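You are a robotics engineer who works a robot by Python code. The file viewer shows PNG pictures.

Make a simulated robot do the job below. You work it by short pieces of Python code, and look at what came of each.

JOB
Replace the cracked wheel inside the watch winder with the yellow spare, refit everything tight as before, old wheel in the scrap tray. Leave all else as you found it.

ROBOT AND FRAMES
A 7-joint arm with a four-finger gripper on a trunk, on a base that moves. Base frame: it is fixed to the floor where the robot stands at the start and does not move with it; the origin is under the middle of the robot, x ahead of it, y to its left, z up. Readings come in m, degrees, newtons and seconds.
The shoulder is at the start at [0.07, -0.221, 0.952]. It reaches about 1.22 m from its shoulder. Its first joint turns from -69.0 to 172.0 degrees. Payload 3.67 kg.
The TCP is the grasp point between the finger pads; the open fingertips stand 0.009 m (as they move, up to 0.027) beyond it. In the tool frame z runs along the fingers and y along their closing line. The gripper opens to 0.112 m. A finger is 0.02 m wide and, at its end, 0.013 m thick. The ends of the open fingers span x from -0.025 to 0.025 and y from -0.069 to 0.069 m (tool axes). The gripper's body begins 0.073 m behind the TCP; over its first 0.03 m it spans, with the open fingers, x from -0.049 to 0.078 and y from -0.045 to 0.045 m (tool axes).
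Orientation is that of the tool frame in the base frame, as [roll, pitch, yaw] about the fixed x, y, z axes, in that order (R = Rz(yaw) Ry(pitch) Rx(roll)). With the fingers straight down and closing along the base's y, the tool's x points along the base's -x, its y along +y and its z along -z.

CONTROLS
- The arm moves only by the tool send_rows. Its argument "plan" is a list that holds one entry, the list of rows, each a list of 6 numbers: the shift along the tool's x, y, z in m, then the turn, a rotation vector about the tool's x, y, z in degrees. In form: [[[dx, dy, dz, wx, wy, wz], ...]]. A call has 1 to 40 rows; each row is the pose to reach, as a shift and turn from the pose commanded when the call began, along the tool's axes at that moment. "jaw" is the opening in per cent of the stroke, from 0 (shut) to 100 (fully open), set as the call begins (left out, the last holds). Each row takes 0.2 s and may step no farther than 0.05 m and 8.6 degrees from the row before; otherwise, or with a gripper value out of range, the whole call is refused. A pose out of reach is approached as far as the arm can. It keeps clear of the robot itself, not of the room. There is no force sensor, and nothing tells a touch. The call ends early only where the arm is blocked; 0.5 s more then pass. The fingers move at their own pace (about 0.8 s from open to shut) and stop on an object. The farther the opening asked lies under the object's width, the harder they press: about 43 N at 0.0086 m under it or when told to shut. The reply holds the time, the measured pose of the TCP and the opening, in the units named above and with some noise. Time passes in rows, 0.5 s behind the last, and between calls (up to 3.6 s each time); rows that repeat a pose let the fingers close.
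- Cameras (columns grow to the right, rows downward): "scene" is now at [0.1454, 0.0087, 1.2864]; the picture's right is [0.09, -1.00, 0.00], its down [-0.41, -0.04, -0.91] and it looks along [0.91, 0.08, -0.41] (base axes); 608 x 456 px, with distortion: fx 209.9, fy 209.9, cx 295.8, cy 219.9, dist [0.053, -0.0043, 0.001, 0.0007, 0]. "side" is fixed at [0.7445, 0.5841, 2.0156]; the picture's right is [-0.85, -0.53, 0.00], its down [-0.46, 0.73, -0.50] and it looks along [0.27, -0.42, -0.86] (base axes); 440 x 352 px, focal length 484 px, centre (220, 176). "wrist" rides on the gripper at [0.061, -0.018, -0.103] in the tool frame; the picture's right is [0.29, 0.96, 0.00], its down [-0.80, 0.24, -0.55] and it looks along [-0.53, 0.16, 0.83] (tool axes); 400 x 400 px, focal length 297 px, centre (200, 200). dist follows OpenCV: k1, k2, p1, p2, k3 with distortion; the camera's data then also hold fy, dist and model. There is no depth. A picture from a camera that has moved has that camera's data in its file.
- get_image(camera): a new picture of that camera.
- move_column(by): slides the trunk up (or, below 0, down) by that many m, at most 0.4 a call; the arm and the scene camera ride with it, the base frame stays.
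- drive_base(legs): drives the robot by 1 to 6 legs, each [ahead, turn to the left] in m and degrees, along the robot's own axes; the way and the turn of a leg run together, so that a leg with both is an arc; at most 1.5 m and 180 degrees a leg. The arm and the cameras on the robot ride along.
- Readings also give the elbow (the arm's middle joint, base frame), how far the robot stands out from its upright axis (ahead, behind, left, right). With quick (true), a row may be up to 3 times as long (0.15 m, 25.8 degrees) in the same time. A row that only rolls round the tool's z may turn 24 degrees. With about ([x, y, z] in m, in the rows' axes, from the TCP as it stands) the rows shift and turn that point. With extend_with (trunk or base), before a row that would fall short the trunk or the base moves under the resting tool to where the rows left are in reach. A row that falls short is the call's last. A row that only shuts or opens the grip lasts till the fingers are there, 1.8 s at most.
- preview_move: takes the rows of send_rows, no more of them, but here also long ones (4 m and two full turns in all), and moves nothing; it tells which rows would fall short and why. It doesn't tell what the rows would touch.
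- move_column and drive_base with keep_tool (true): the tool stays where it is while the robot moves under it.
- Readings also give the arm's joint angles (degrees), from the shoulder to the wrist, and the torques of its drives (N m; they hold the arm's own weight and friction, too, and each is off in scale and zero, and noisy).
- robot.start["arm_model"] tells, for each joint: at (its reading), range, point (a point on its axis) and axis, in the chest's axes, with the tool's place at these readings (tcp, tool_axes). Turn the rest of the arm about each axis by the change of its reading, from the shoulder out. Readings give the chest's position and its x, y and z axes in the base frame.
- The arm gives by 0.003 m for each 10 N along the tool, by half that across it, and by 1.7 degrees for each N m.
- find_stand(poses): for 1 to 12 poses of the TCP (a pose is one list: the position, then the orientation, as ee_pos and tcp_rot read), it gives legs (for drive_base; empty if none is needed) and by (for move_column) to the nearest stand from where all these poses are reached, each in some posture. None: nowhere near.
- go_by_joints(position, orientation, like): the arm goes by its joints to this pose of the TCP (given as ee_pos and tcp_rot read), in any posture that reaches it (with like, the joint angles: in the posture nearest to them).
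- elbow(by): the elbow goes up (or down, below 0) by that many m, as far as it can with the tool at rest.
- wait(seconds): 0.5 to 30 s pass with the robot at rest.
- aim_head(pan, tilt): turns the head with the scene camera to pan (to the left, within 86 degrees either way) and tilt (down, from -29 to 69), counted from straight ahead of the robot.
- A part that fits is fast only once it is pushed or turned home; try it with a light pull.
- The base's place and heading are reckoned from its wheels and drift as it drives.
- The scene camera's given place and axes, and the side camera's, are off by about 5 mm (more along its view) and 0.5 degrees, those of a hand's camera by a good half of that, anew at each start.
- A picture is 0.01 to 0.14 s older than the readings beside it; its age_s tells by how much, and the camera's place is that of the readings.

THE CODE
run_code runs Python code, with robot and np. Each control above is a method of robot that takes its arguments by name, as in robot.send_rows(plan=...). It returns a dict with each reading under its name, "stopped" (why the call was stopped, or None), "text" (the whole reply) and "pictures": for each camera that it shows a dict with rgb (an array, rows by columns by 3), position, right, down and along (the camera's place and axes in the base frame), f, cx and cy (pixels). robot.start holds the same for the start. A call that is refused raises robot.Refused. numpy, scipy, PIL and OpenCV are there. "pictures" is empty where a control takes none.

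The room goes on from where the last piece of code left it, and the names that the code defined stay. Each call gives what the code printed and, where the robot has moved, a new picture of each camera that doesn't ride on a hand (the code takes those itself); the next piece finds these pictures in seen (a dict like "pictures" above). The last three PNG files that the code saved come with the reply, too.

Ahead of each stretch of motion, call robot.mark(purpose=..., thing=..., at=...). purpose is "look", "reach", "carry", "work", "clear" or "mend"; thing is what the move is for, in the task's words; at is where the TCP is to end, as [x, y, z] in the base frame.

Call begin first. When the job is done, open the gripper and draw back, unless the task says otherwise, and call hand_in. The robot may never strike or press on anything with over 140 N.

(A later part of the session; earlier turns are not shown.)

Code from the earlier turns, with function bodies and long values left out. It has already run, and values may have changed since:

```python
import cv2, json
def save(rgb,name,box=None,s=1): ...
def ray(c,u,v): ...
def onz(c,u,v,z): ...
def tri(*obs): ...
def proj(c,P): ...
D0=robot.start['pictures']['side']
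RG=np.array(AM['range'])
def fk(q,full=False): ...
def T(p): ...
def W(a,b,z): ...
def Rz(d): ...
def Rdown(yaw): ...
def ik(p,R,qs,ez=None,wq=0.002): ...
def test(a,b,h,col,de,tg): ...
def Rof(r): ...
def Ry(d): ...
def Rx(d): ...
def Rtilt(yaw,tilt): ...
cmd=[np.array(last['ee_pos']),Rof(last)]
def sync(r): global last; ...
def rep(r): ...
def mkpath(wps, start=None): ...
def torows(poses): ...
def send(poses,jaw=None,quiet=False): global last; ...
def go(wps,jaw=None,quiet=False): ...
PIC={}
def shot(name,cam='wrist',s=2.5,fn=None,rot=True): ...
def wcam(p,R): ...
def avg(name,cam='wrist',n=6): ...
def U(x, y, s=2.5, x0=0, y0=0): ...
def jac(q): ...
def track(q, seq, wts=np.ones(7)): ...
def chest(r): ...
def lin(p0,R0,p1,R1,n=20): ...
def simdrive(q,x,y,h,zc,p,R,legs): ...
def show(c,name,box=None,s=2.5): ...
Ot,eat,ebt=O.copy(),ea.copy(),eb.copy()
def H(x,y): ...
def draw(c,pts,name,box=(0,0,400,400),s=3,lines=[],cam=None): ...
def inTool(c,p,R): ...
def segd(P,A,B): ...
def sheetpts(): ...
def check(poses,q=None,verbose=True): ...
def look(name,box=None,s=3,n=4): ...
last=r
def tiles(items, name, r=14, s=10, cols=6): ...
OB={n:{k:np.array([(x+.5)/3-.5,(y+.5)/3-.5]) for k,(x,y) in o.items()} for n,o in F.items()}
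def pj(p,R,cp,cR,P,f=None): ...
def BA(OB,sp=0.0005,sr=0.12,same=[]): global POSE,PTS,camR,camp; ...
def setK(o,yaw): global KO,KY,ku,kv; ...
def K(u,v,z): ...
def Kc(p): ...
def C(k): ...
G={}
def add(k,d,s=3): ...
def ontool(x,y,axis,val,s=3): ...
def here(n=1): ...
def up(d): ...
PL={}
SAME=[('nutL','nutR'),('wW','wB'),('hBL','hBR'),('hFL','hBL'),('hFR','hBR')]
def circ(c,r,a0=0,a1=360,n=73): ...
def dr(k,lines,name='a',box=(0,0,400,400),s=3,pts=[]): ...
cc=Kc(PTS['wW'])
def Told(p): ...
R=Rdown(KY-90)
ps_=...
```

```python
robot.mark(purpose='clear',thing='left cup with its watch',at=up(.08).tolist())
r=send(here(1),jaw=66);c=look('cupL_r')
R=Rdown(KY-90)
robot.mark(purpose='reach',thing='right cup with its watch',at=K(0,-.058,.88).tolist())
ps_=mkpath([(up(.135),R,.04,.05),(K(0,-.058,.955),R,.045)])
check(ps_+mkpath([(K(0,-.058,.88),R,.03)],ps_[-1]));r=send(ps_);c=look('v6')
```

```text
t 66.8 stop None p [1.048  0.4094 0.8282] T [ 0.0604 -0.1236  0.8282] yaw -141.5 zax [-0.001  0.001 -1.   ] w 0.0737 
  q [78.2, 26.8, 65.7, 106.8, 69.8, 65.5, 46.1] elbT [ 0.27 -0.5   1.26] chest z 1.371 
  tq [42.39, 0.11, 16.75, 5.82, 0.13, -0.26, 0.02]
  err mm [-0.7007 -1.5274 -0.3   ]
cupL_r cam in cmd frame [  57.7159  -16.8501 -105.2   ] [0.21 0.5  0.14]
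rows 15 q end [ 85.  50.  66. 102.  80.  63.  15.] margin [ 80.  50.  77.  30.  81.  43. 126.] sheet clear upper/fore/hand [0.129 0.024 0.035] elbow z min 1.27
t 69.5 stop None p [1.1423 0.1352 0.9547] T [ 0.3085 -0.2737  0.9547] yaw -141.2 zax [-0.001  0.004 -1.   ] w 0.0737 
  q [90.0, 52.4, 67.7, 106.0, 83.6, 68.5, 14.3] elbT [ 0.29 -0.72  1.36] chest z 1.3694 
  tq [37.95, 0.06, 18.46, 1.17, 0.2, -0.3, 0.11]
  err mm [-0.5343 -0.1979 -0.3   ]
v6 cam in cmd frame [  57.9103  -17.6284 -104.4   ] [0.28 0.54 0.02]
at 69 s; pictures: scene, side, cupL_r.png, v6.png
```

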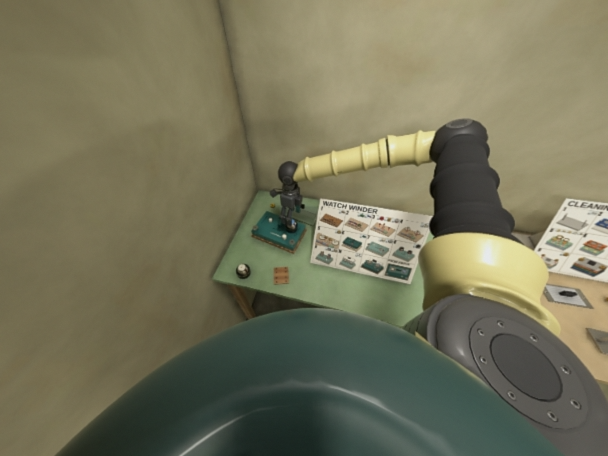

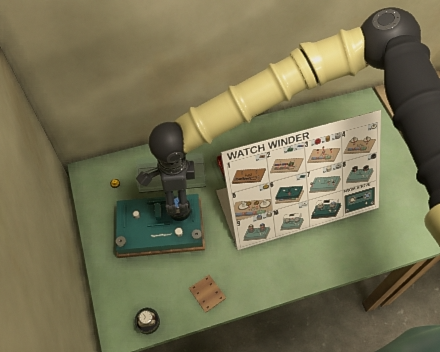

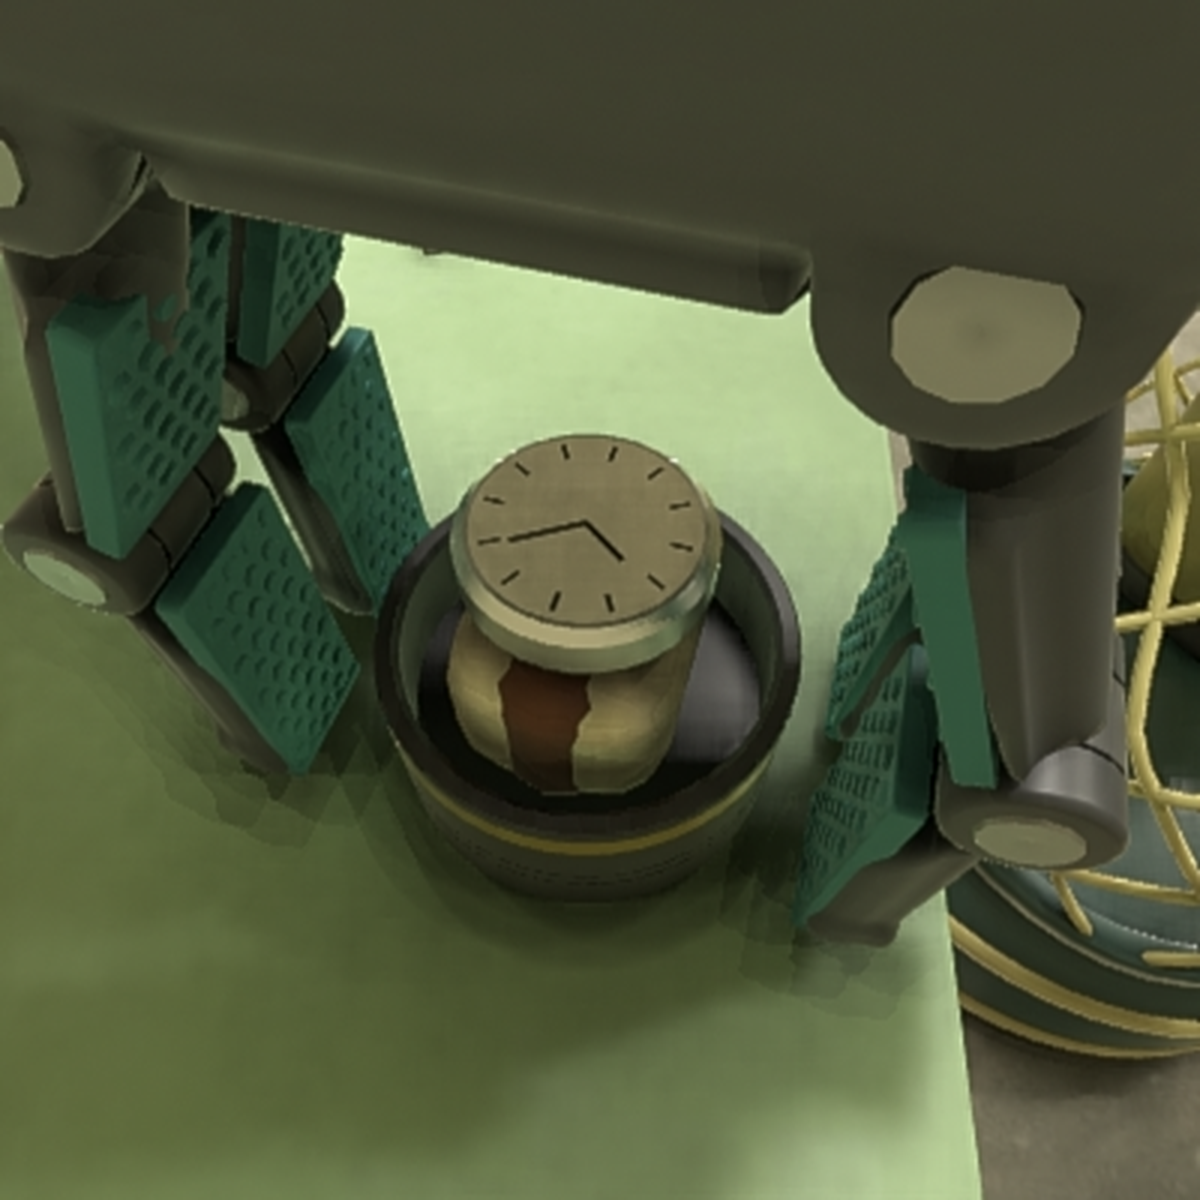

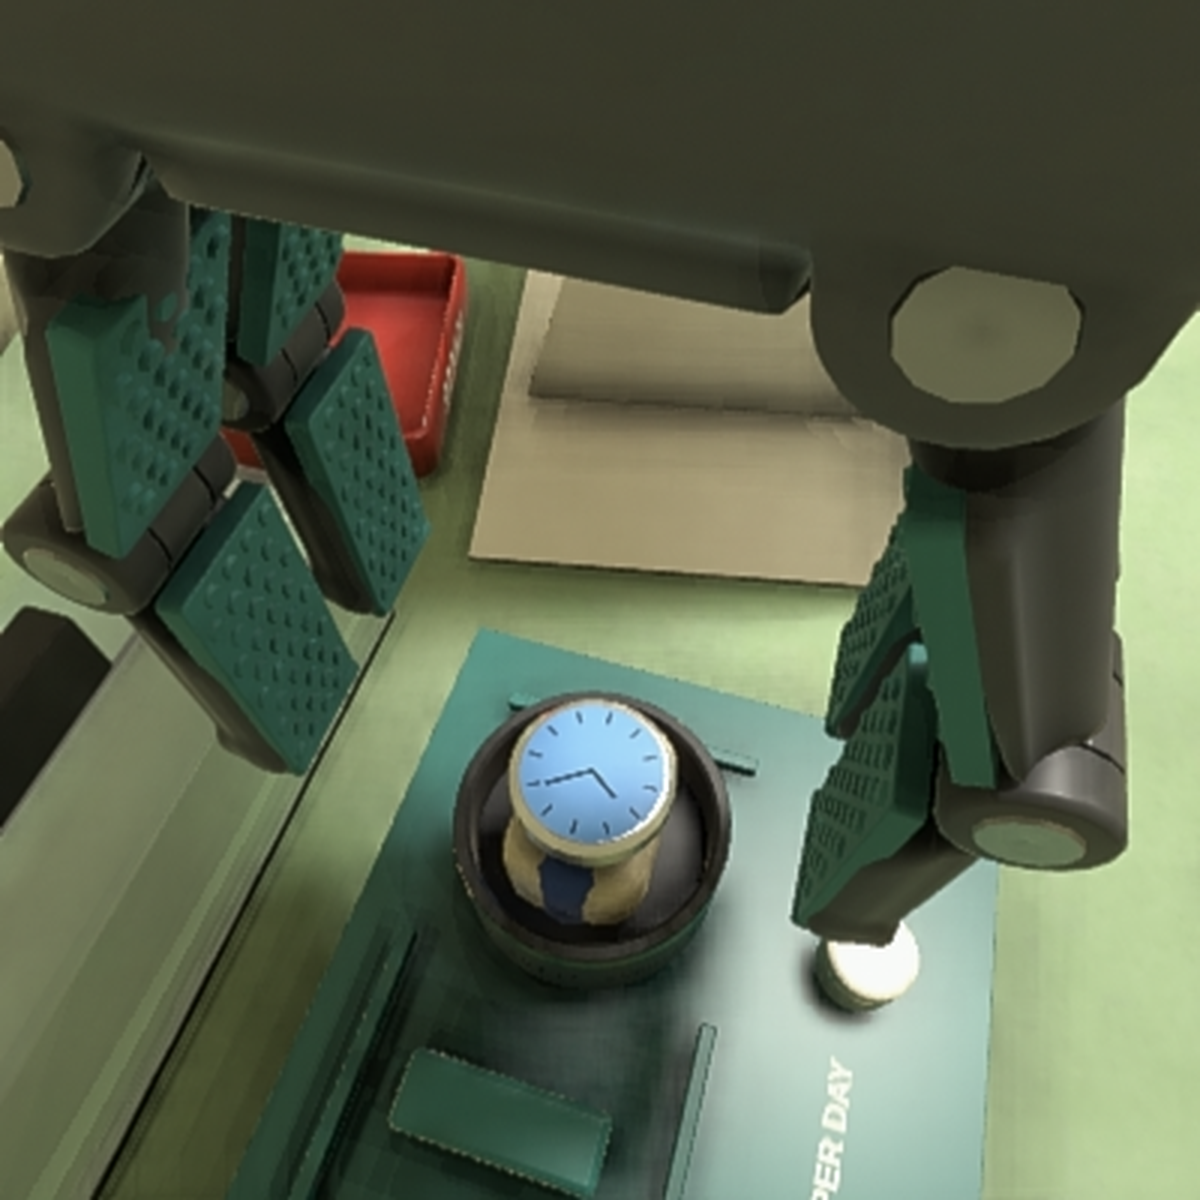

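```python
def check(poses,q=None,verbose=True):
    c,Rb=chest(last);q=np.array(last['joint angles']) if q is None else q
    qs=np.array(track(q,[(Rb.T@(p-c),Rb.T@R) for p,R in poses]));SP=sheetpts();dm=[]
    for q,(p,R) in zip(qs,poses):
        pts=c+fk(q,True)[2]@Rb.T;cam=p+R@np.array([.061,-.018,-.103])
        dm.append([min(segd(SP,pts[1],pts[3])-.07,segd(SP,pts[3],pts[4])-.06),segd(SP,pts[4],pts[5])-.043,min(segd(SP,pts[5],p)-.06,np.linalg.norm(SP-cam,axis=1).min()-.035),pts[3,2]])
    dm=np.array(dm).min(0)
    if verbose: print('rows',len(poses),'q end',qs[-1].round(0),'margin',np.minimum(qs-RG[:,0],RG[:,1]-qs).min(0).round(0),'sheet clear upper/fore/hand',dm[:3].round(3),'elbow z min %.2f'%dm[3])
    return qs[-1]
def withelbow(dz):
    q=np.array(last['joint angles']);p,R,pts,_=fk(q,True);return ik(p,R,q,pts[3,2]+dz)[0]
for dz in (0,.1,.18):
    q=withelbow(dz);print(dz,q.round(0))
    for n,p,y in [('cupR',K(0,-.058,.88),-141),('nutR',K(-.0755,-.0978,.875),-100),('idler',K(0,-.02,.84),-141),('tray',W(.425,-.465,.87),-141),('cover',W(.07,-.48,.83),-40),('spare',W(.474,-.122,.825),-100)]:
        print(n,end=' ');check(mkpath([(np.r_[p[:2],1.0] if n!='tray' else W(.45,-.3,1.0),Rdown(y),.04),(p,Rdown(y),.04)]),q)
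```

```text
0 [ 90.  52.  68. 106.  84.  68.  14.]
cupR rows 6 q end [ 85.  50.  66. 102.  80.  63.  14.] margin [ 77.  73.  78.  36.  78.  44. 158.] sheet clear upper/fore/hand [0.118 0.039 0.06 ] elbow z min 1.32
nutR rows 10 q end [ 85.  52.  63. 113.  74.  63. -16.] margin [ 76.  75.  79.  25.  81.  44. 155.] sheet clear upper/fore/hand [0.116 0.057 0.036] elbow z min 1.32
idler rows 7 q end [82. 45. 66. 95. 80. 61. 13.] margin [ 78.  68.  77.  39.  77.  43. 158.] sheet clear upper/fore/hand [0.089 0.025 0.071] elbow z min 1.30
tray rows 11 q end [85. 66. 65. 97. 84. 60. -8.] margin [ 78.  76.  77.  40.  73.  44. 160.] sheet clear upper/fore/hand [0.123 0.061 0.048] elbow z min 1.33
cover rows 18 q end [ 81.  66.  49. 135.  48.  61. -60.] margin [ 73.  72.  80.  -3.  81.  41. 106.] sheet clear upper/fore/hand [ 0.116  0.099 -0.001] elbow z min 1.31
spare rows 12 q end [ 78.  28.  72.  57.  94.  64. -52.] margin [ 80.  51.  74.  40.  69.  42. 120.] sheet clear upper/fore/hand [0.069 0.08  0.072] elbow z min 1.26
0.1 [107.  45.  44. 106.  93.  54.  15.]
cupR rows 6 q end [100.  42.  43. 102.  90.  49.  16.] margin [ 60.  65. 102.  36.  69.  58. 156.] sheet clear upper/fore/hand [0.185 0.059 0.06 ] elbow z min 1.42
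nutR rows 10 q end [101.  43.  41. 113.  80.  49. -12.] margin [ 58.  66. 103.  25.  71.  58. 156.] sheet clear upper/fore/hand [0.182 0.07  0.036] elbow z min 1.42
idler rows 7 q end [96. 37. 44. 95. 91. 47. 15.] margin [ 61.  60. 101.  39.  67.  58. 157.] sheet clear upper/fore/hand [0.153 0.057 0.071] elbow z min 1.39
tray rows 11 q end [102.  60.  39.  97.  92.  50.  -8.] margin [ 63.  68. 101.  40.  62.  56. 160.] sheet clear upper/fore/hand [0.175 0.066 0.048] elbow z min 1.40
cover rows 18 q end [ 97.  55.  28. 135.  46.  50. -48.] margin [ 46.  69. 104.  -3.  72.  56. 113.] sheet clear upper/fore/hand [ 0.146  0.107 -0.001] elbow z min 1.38
spare rows 12 q end [ 84.  25.  56.  57. 107.  57. -53.] margin [ 64.  48.  91.  40.  56.  50. 119.] sheet clear upper/fore/hand [0.104 0.112 0.072] elbow z min 1.30
0.18 [116.  34.  27. 106. 105.  40.  12.]
cupR rows 6 q end [109.  32.  26. 102. 101.  36.  14.] margin [ 50.  55. 119.  36.  57.  72. 158.] sheet clear upper/fore/hand [0.237 0.073 0.06 ] elbow z min 1.49
nutR rows 10 q end [110.  32.  26. 113.  87.  35. -10.] margin [ 48.  55. 120.  25.  60.  72. 155.] sheet clear upper/fore/hand [0.235 0.083 0.036] elbow z min 1.49
idler rows 7 q end [104.  28.  28.  95. 104.  35.  12.] margin [ 52.  51. 117.  39.  55.  70. 160.] sheet clear upper/fore/hand [0.199 0.081 0.071] elbow z min 1.45
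tray rows 11 q end [112.  51.  21.  97. 103.  38. -10.] margin [ 54.  58. 117.  40.  50.  65. 162.] sheet clear upper/fore/hand [0.219 0.067 0.048] elbow z min 1.46
cover rows 18 q end [104.  45.  17. 135.  42.  42. -36.] margin [ 36.  58. 121.  -3.  61.  73. 126.] sheet clear upper/fore/hand [ 0.176  0.107 -0.001] elbow z min 1.43
spare rows 12 q end [ 88.  22.  46.  57. 117.  52. -56.] margin [ 55.  45. 101.  40.  46.  56. 116.] sheet clear upper/fore/hand [0.126 0.129 0.072] elbow z min 1.33
at 69 s; pictures: none, as the robot has not moved
```

```python
robot.mark(purpose='reach',thing='right cup with its watch',at=K(0,-.058,.88).tolist())
r=robot.elbow(by=0.1);last=r;rep(r);print((np.array(r['ee_pos'])-cmd[0])*1000,r['text'][-100:])
c=look('v7')
add('v6',dict(wB=(592,770),cBR=(481,629),shB=(469,555),tBR=(419,1048),tFR=(612,1122),tBL=(388,1124)))
def flow(k0,k1,pts,win=15):
    g=lambda k:cv2.cvtColor(np.ascontiguousarray(PIC[k]['rgb'][::-1,::-1]),cv2.COLOR_RGB2GRAY)
    a,b=g(k0),g(k1);b=np.clip(b*(a.mean()/b.mean()),0,255).astype(np.uint8)
    p=np.array(pts,np.float32).reshape(-1,1,2)
    q,st,e=cv2.calcOpticalFlowPyrLK(a,b,p,None,winSize=(win,win),maxLevel=2,criteria=(3,50,0.001))
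    return q.reshape(-1,2)
ns=[n for n in OB if 'v6' in OB[n]];q=flow('v6','v7',[OB[n]['v6'] for n in ns])
for n,x in zip(ns,q): print(n,x-OB[n]['v6']);OB[n]['v7']=x.astype(float)
```

```text
t 71.1 stop None p [1.141  0.1365 0.9559] T [ 0.3067 -0.2735  0.9559] yaw -141.5 zax [ 0.001  0.001 -1.   ] w 0.0737 
  q [106.5, 44.7, 44.1, 106.1, 92.9, 54.2, 15.1] elbT [ 0.29 -0.66  1.46] chest z 1.3716 
  tq [40.83, -4.78, 16.31, -0.83, 0.16, -0.34, -0.02]
[-1.8343  1.1021  0.9   ] , -0.0354, 0.0001], [0.0354, 0.9994, 0.0007], [-0.0001, -0.0007, 1.0]]
head pan, tilt: [-24.0, 50.1]
v7 cam in cmd frame [  59.3931  -18.3641 -103.9   ] [0.16 0.69 0.12]
wB [-1.5101 -0.1486]
shB [-0.6406  0.1504]
cBR [-1.1227  0.6354]
tBR [-1.4577  0.0586]
tFR [-0.6987 -0.2666]
tBL [-1.1964  0.0526]
at 71 s; pictures: scene, side, v7.png
```

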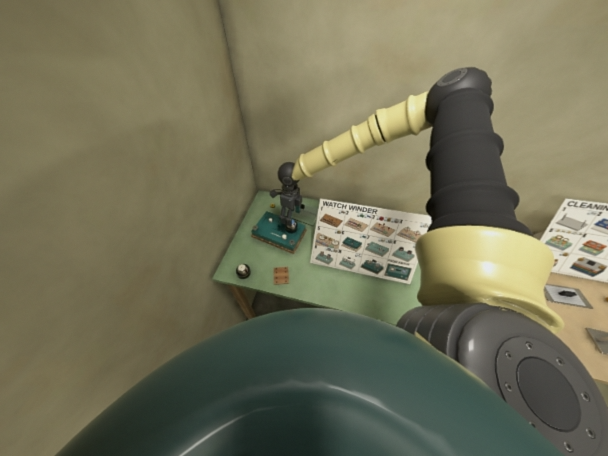

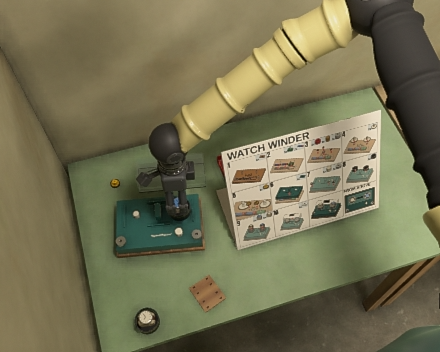

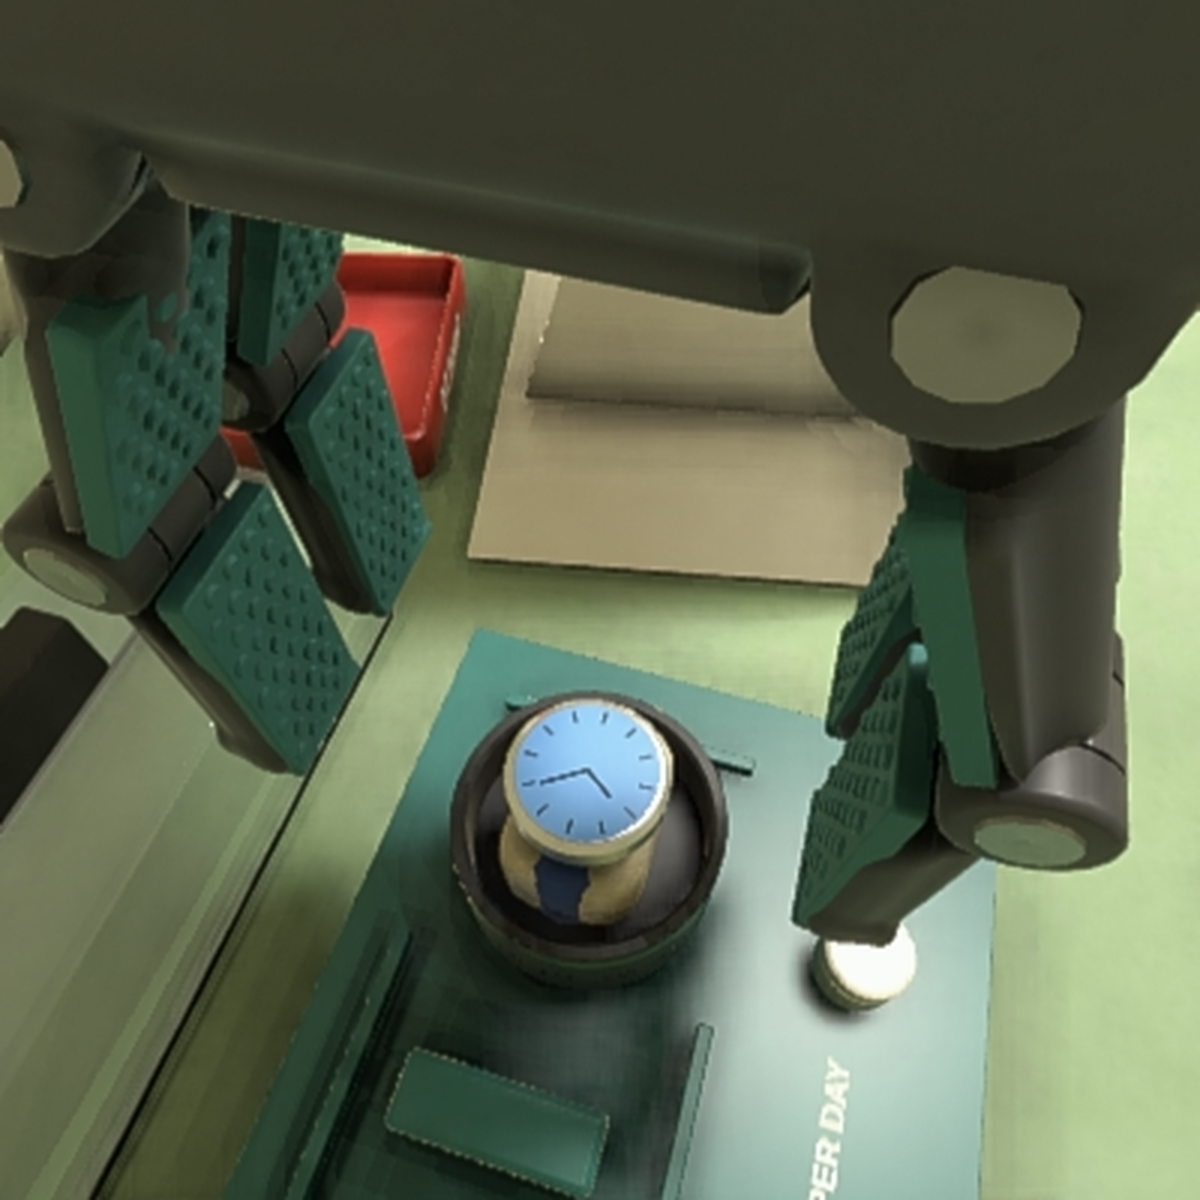

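```python
R=Rdown(KY-90)
G['cupR']=(K(0.0,-.058,.880),R)
robot.mark(purpose='reach',thing='right cup with its watch',at=G['cupR'][0].tolist())
r=go([(K(0.0,-.058,.90),R,.03),(*G['cupR'],.012)],jaw=61);c=look('cupR_0')
r=send(here(1),jaw=43);c=look('cupR_g')
robot.mark(purpose='work',thing='right cup: pull off its shaft',at=up(.022).tolist())
r=go([(up(.008),R,.004),(up(.022),R,.008)]);c=look('cupR_u')
```

```text
t 72.5 stop None p [1.1419 0.1351 0.8788] T [ 0.3083 -0.274   0.8788] yaw -141.5 zax [ 0.     0.002 -1.   ] w 0.0676 
  q [100.2, 42.1, 42.7, 102.1, 89.6, 48.9, 16.3] elbT [ 0.3  -0.64  1.42] chest z 1.3716 
  tq [42.19, -2.05, 15.76, 0.13, 0.16, -0.45, 0.11]
  err mm [-0.9343 -0.2979 -1.2   ]
cupR_0 cam in cmd frame [  57.8615  -19.3306 -103.3   ] [0.33 0.52 0.08]
t 73.0 stop None p [1.1422 0.1347 0.8785] T [ 0.3088 -0.2741  0.8785] yaw -141.5 zax [ 0.     0.002 -1.   ] w 0.0566 
  q [100.2, 42.1, 42.7, 102.0, 89.6, 48.9, 16.2] elbT [ 0.3  -0.64  1.42] chest z 1.3716 
  tq [41.48, -1.95, 15.02, -0.17, 0.23, -0.47, 0.09]
  err mm [-0.6343 -0.6979 -1.5   ]
cupR_g cam in cmd frame [  57.7683  -18.8932 -103.1   ] [0.35 0.55 0.07]
t 74.6 stop None p [1.1417 0.1342 0.9015] T [ 0.3087 -0.2748  0.9015] yaw -141.5 zax [ 0.     0.002 -1.   ] w 0.0566 
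  q [102.2, 43.0, 42.9, 103.4, 90.6, 50.3, 15.9] elbT [ 0.3  -0.65  1.43] chest z 1.3717 
  tq [41.8, -4.01, 16.23, -1.49, 0.34, -0.4, -0.13]
  err mm [-1.1343 -1.1979 -0.5   ]
cupR_u cam in cmd frame [  57.2534  -18.4085 -102.7   ] [0.21 0.55 0.14]
at 75 s; pictures: scene, side, cupR_0.png, cupR_g.png, cupR_u.png
```

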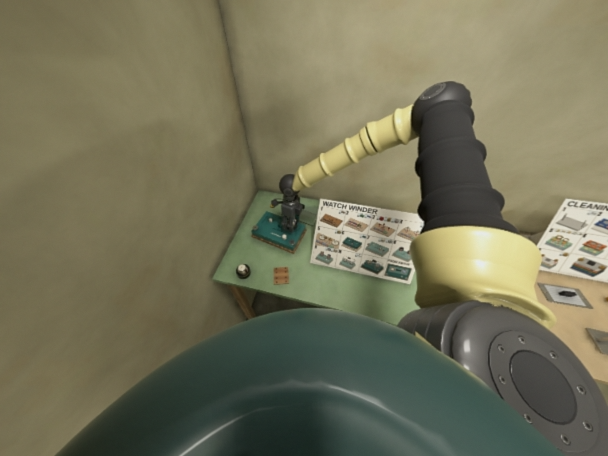

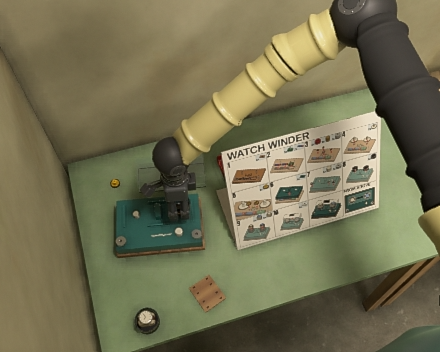

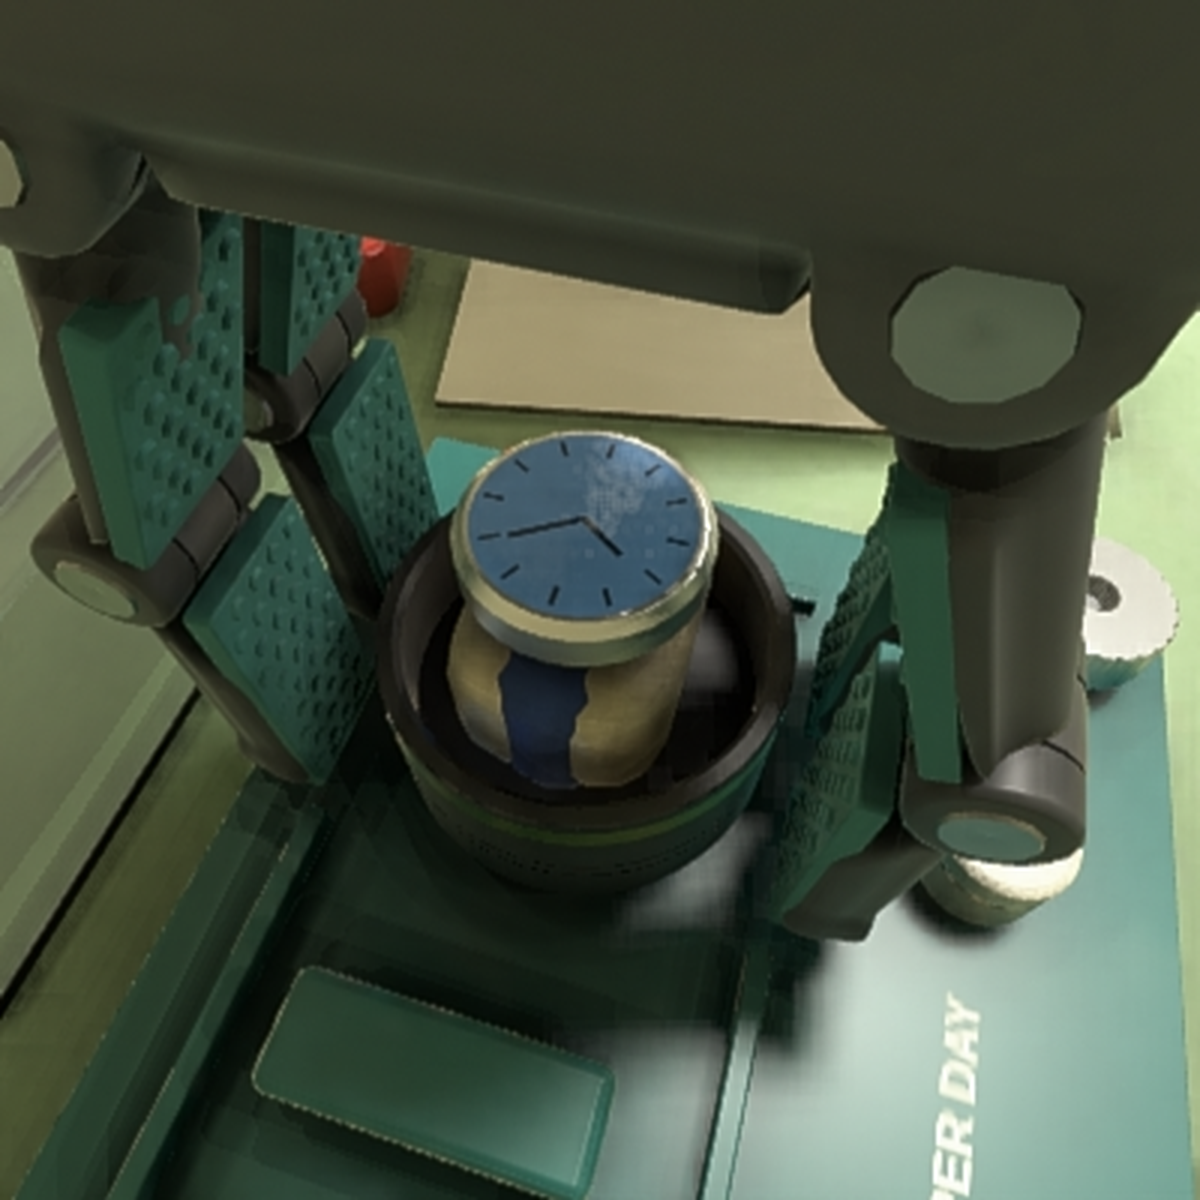

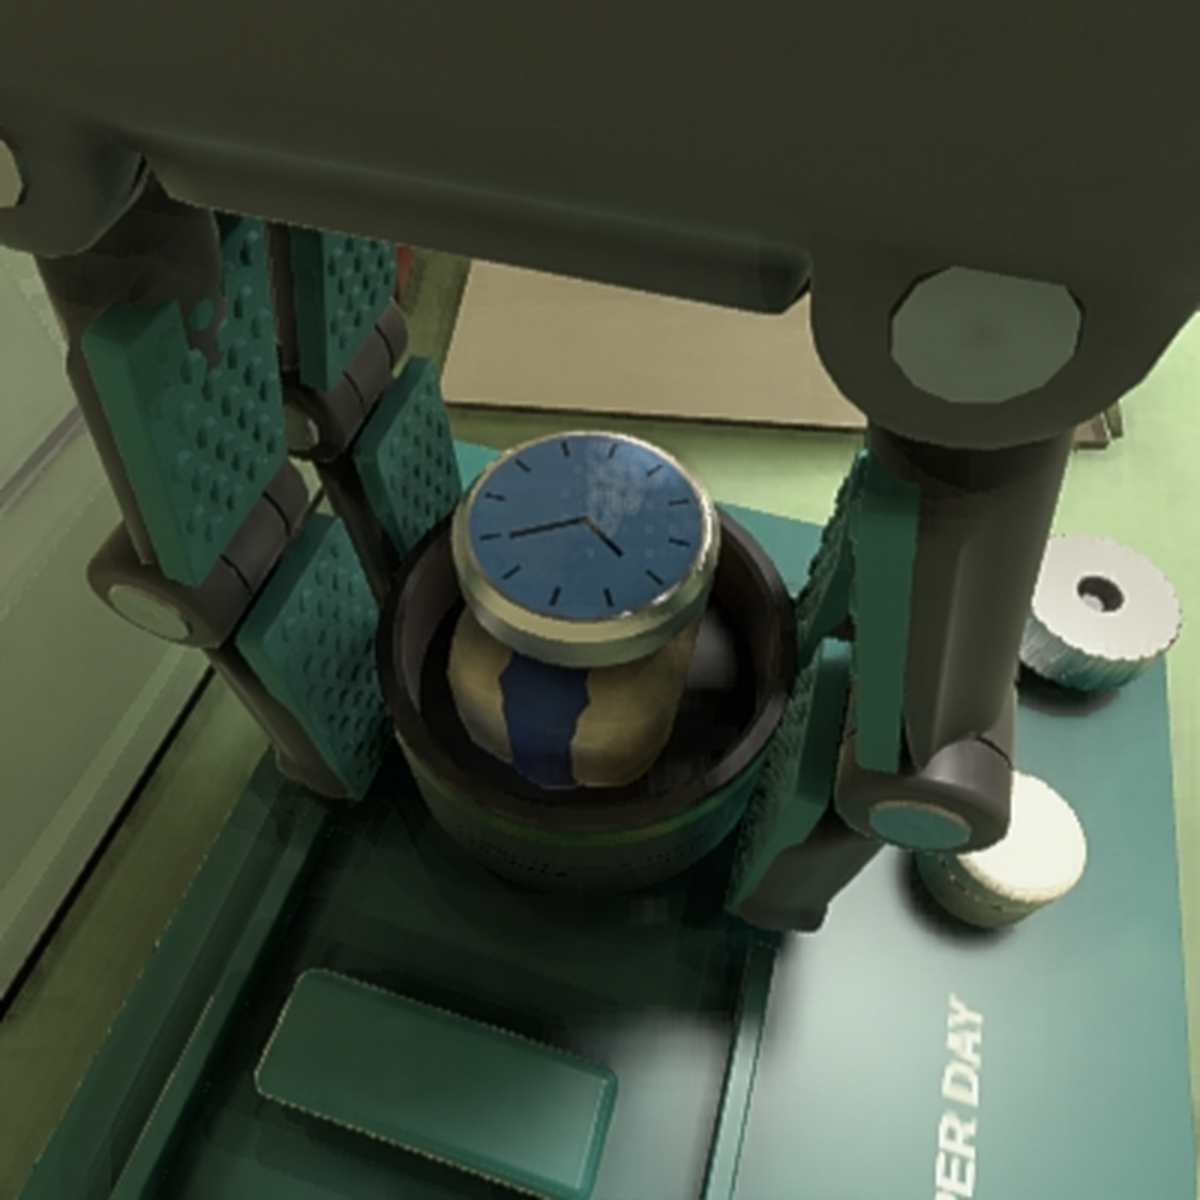

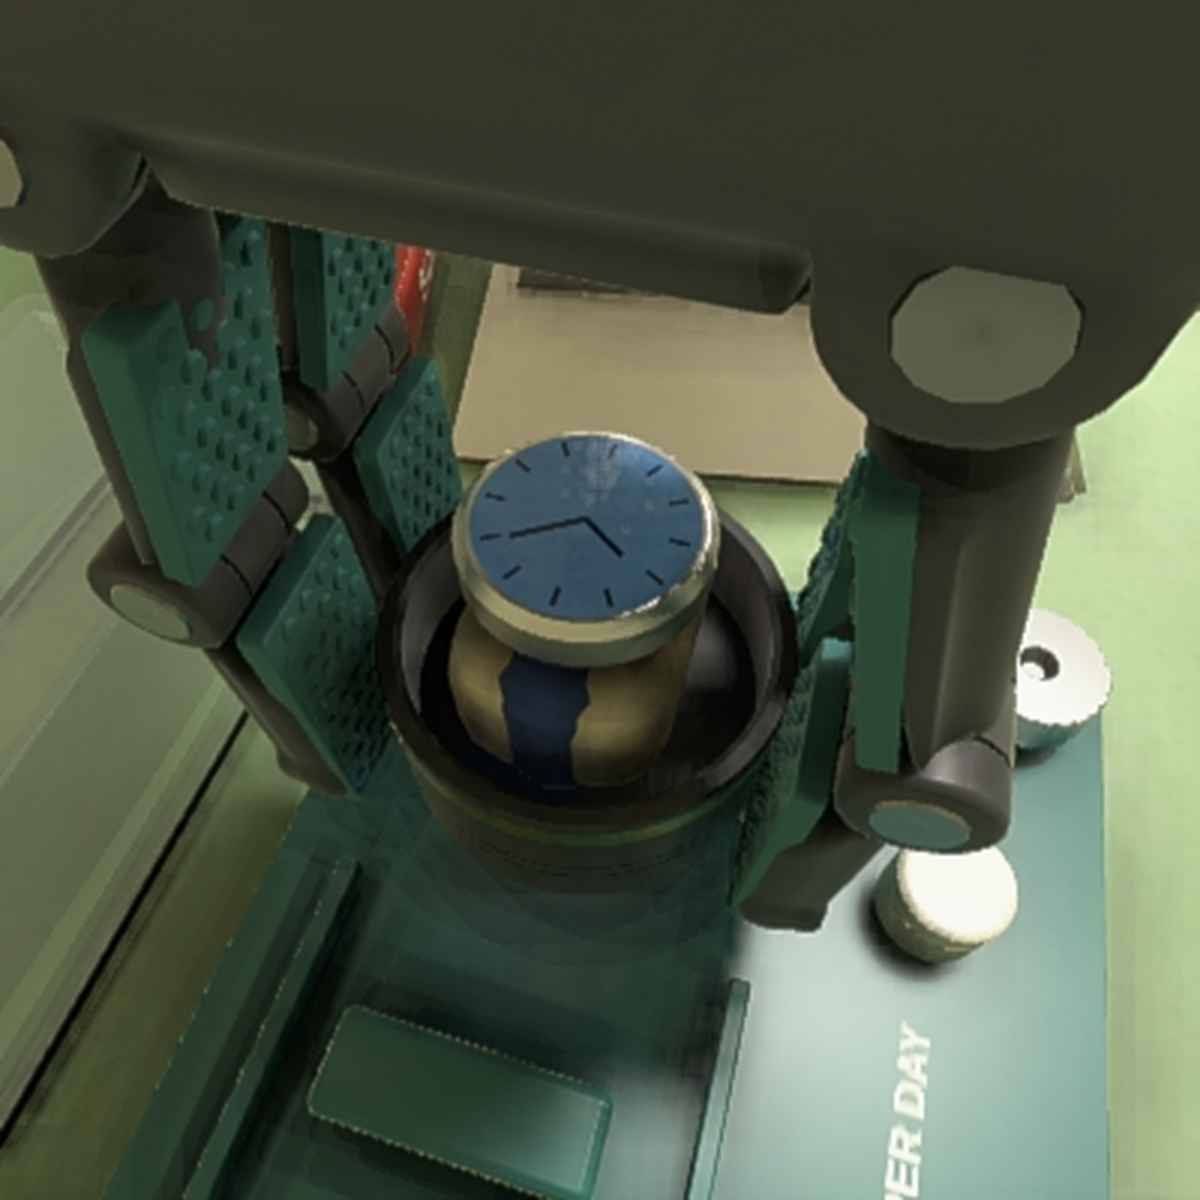

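```python
R=Rdown(KY-90)
PL['cupR']=(W(.062,-.196,.8295),R)
robot.mark(purpose='carry',thing='right cup with its watch',at=PL['cupR'][0].tolist())
ps_=mkpath([(G['cupR'][0]+[0,0,.055],R,.025,.02),(W(.062,-.196,.925),R,.04,.04),(W(.062,-.196,.845),R,.03),(*PL['cupR'],.008)])
check(ps_);r=send(ps_);c=look('cupR_p')
```

```text
rows 13 q end [ 93.  24.  45. 115.  71.  49.  55.] margin [ 65.  47. 100.  24.  73.  63. 117.] sheet clear upper/fore/hand [0.152 0.084 0.06 ] elbow z min 1.37
t 77.5 stop None p [1.0008 0.3544 0.8289] T [ 0.0595 -0.1961  0.8289] yaw -141.5 zax [ 0.     0.002 -1.   ] w 0.0566 
  q [93.6, 24.5, 44.4, 115.0, 71.4, 49.0, 55.6] elbT [ 0.28 -0.48  1.37] chest z 1.3684 
  tq [41.97, 0.43, 13.97, 3.35, 0.27, -0.41, 0.06]
  err mm [-2.0152  1.5632 -0.6   ]
cupR_p cam in cmd frame [  57.3846  -18.3819 -103.7   ] [0.3  0.56 0.04]
at 78 s; pictures: scene, side, cupR_p.png
```

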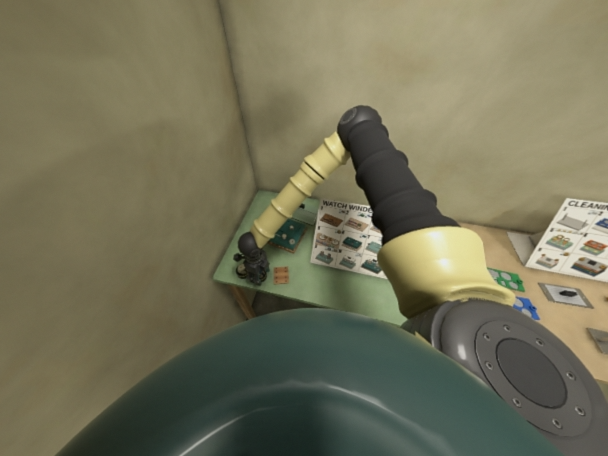

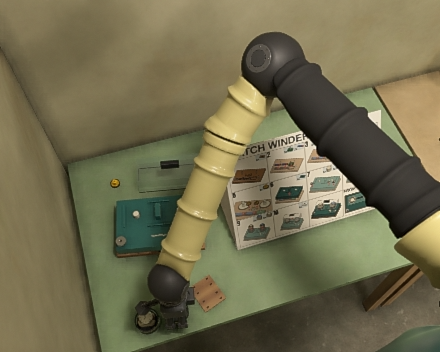

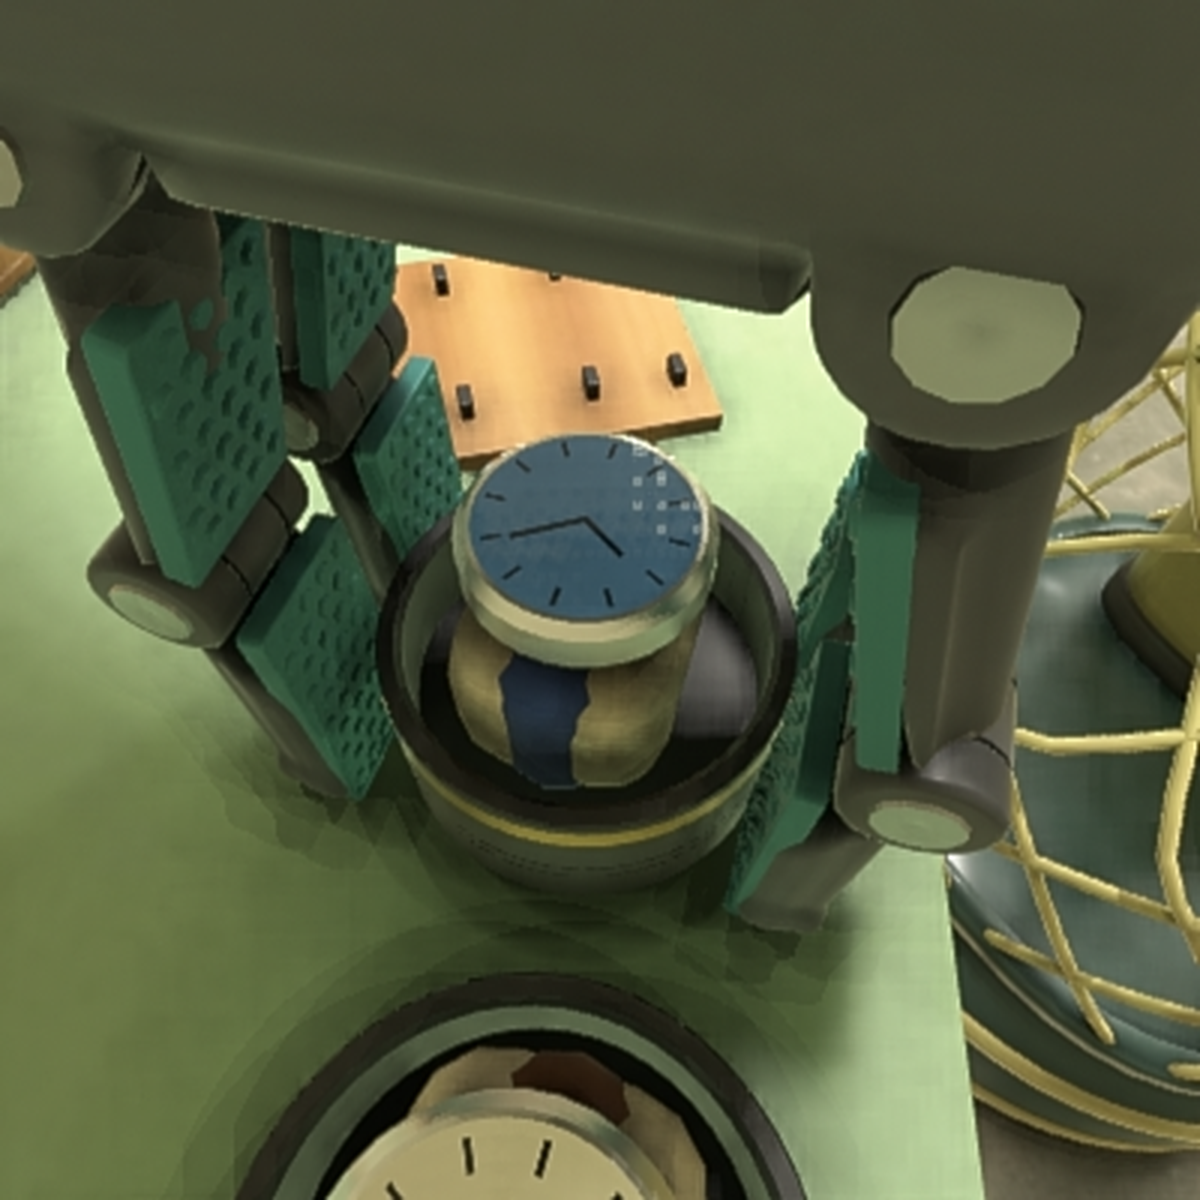

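```python
for nm,w_,xy in [('lid_g',.0142,(489,838)),('lid_r',.0268,(451,829)),('cup',.0568,(361,800)),('cupR0',.0676,(322,785)),('cupL0',.076,(291,772))]: print(nm,w_,ontool(*xy,0,.025))
robot.mark(purpose='clear',thing='right cup with its watch',at=up(.08).tolist())
r=send(here(1),jaw=64);c=look('cupR_r')
R=Rdown(KY-90)
kn=Kc(PTS['knob'])
robot.mark(purpose='reach',thing='knob',at=K(kn[0],kn[1],.877).tolist())
r=go([(up(.06),R,.04)],quiet=True)
ps_=mkpath([(up(.035),R,.04,.03),(K(kn[0],kn[1],.915),R,.04)])
check(ps_+mkpath([(K(kn[0],kn[1],.875),R,.03)],ps_[-1]));r=send(ps_,jaw=36);c=look('v8')
```

```text
lid_g 0.0142 [0.025  0.0072 0.0242]
lid_r 0.0268 [0.025  0.0134 0.0253]
cup 0.0568 [0.025  0.0278 0.0244]
cupR0 0.0676 [0.025  0.0338 0.0228]
cupL0 0.076 [0.025  0.0384 0.0211]
t 78.1 stop None p [1.0011 0.3539 0.8286] T [ 0.06   -0.1963  0.8286] yaw -141.4 zax [-0.003  0.004 -1.   ] w 0.0718 
  q [93.6, 24.5, 44.4, 115.0, 71.4, 49.0, 55.5] elbT [ 0.28 -0.48  1.37] chest z 1.3684 
  tq [40.69, 0.76, 14.06, 3.69, 0.18, -0.21, 0.08]
  err mm [-1.7152  1.0632 -0.9   ]
cupR_r cam in cmd frame [  56.9938  -18.6938 -102.2   ] [0.34 0.64 0.06]
rows 9 q end [100.  39.  42. 107.  85.  48.  26.] margin [ 66.  50. 100.  24.  76.  63. 119.] sheet clear upper/fore/hand [0.185 0.082 0.078] elbow z min 1.42
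t 80.7 stop None p [1.1063 0.1876 0.9133] T [ 0.2473 -0.2565  0.9133] yaw -141.5 zax [-0.002  0.008 -1.   ] w 0.0397 
  q [103.7, 40.2, 42.4, 109.5, 87.8, 49.9, 24.9] elbT [ 0.3  -0.62  1.44] chest z 1.3722 
  tq [40.77, -4.31, 15.04, 1.62, 0.22, -0.4, 0.03]
  err mm [-1.3605 -1.1722 -1.7   ]
v8 cam in cmd frame [  57.2497  -17.8046 -102.3   ] [0.44 0.57 0.09]
at 81 s; pictures: scene, side, cupR_r.png, v8.png
```

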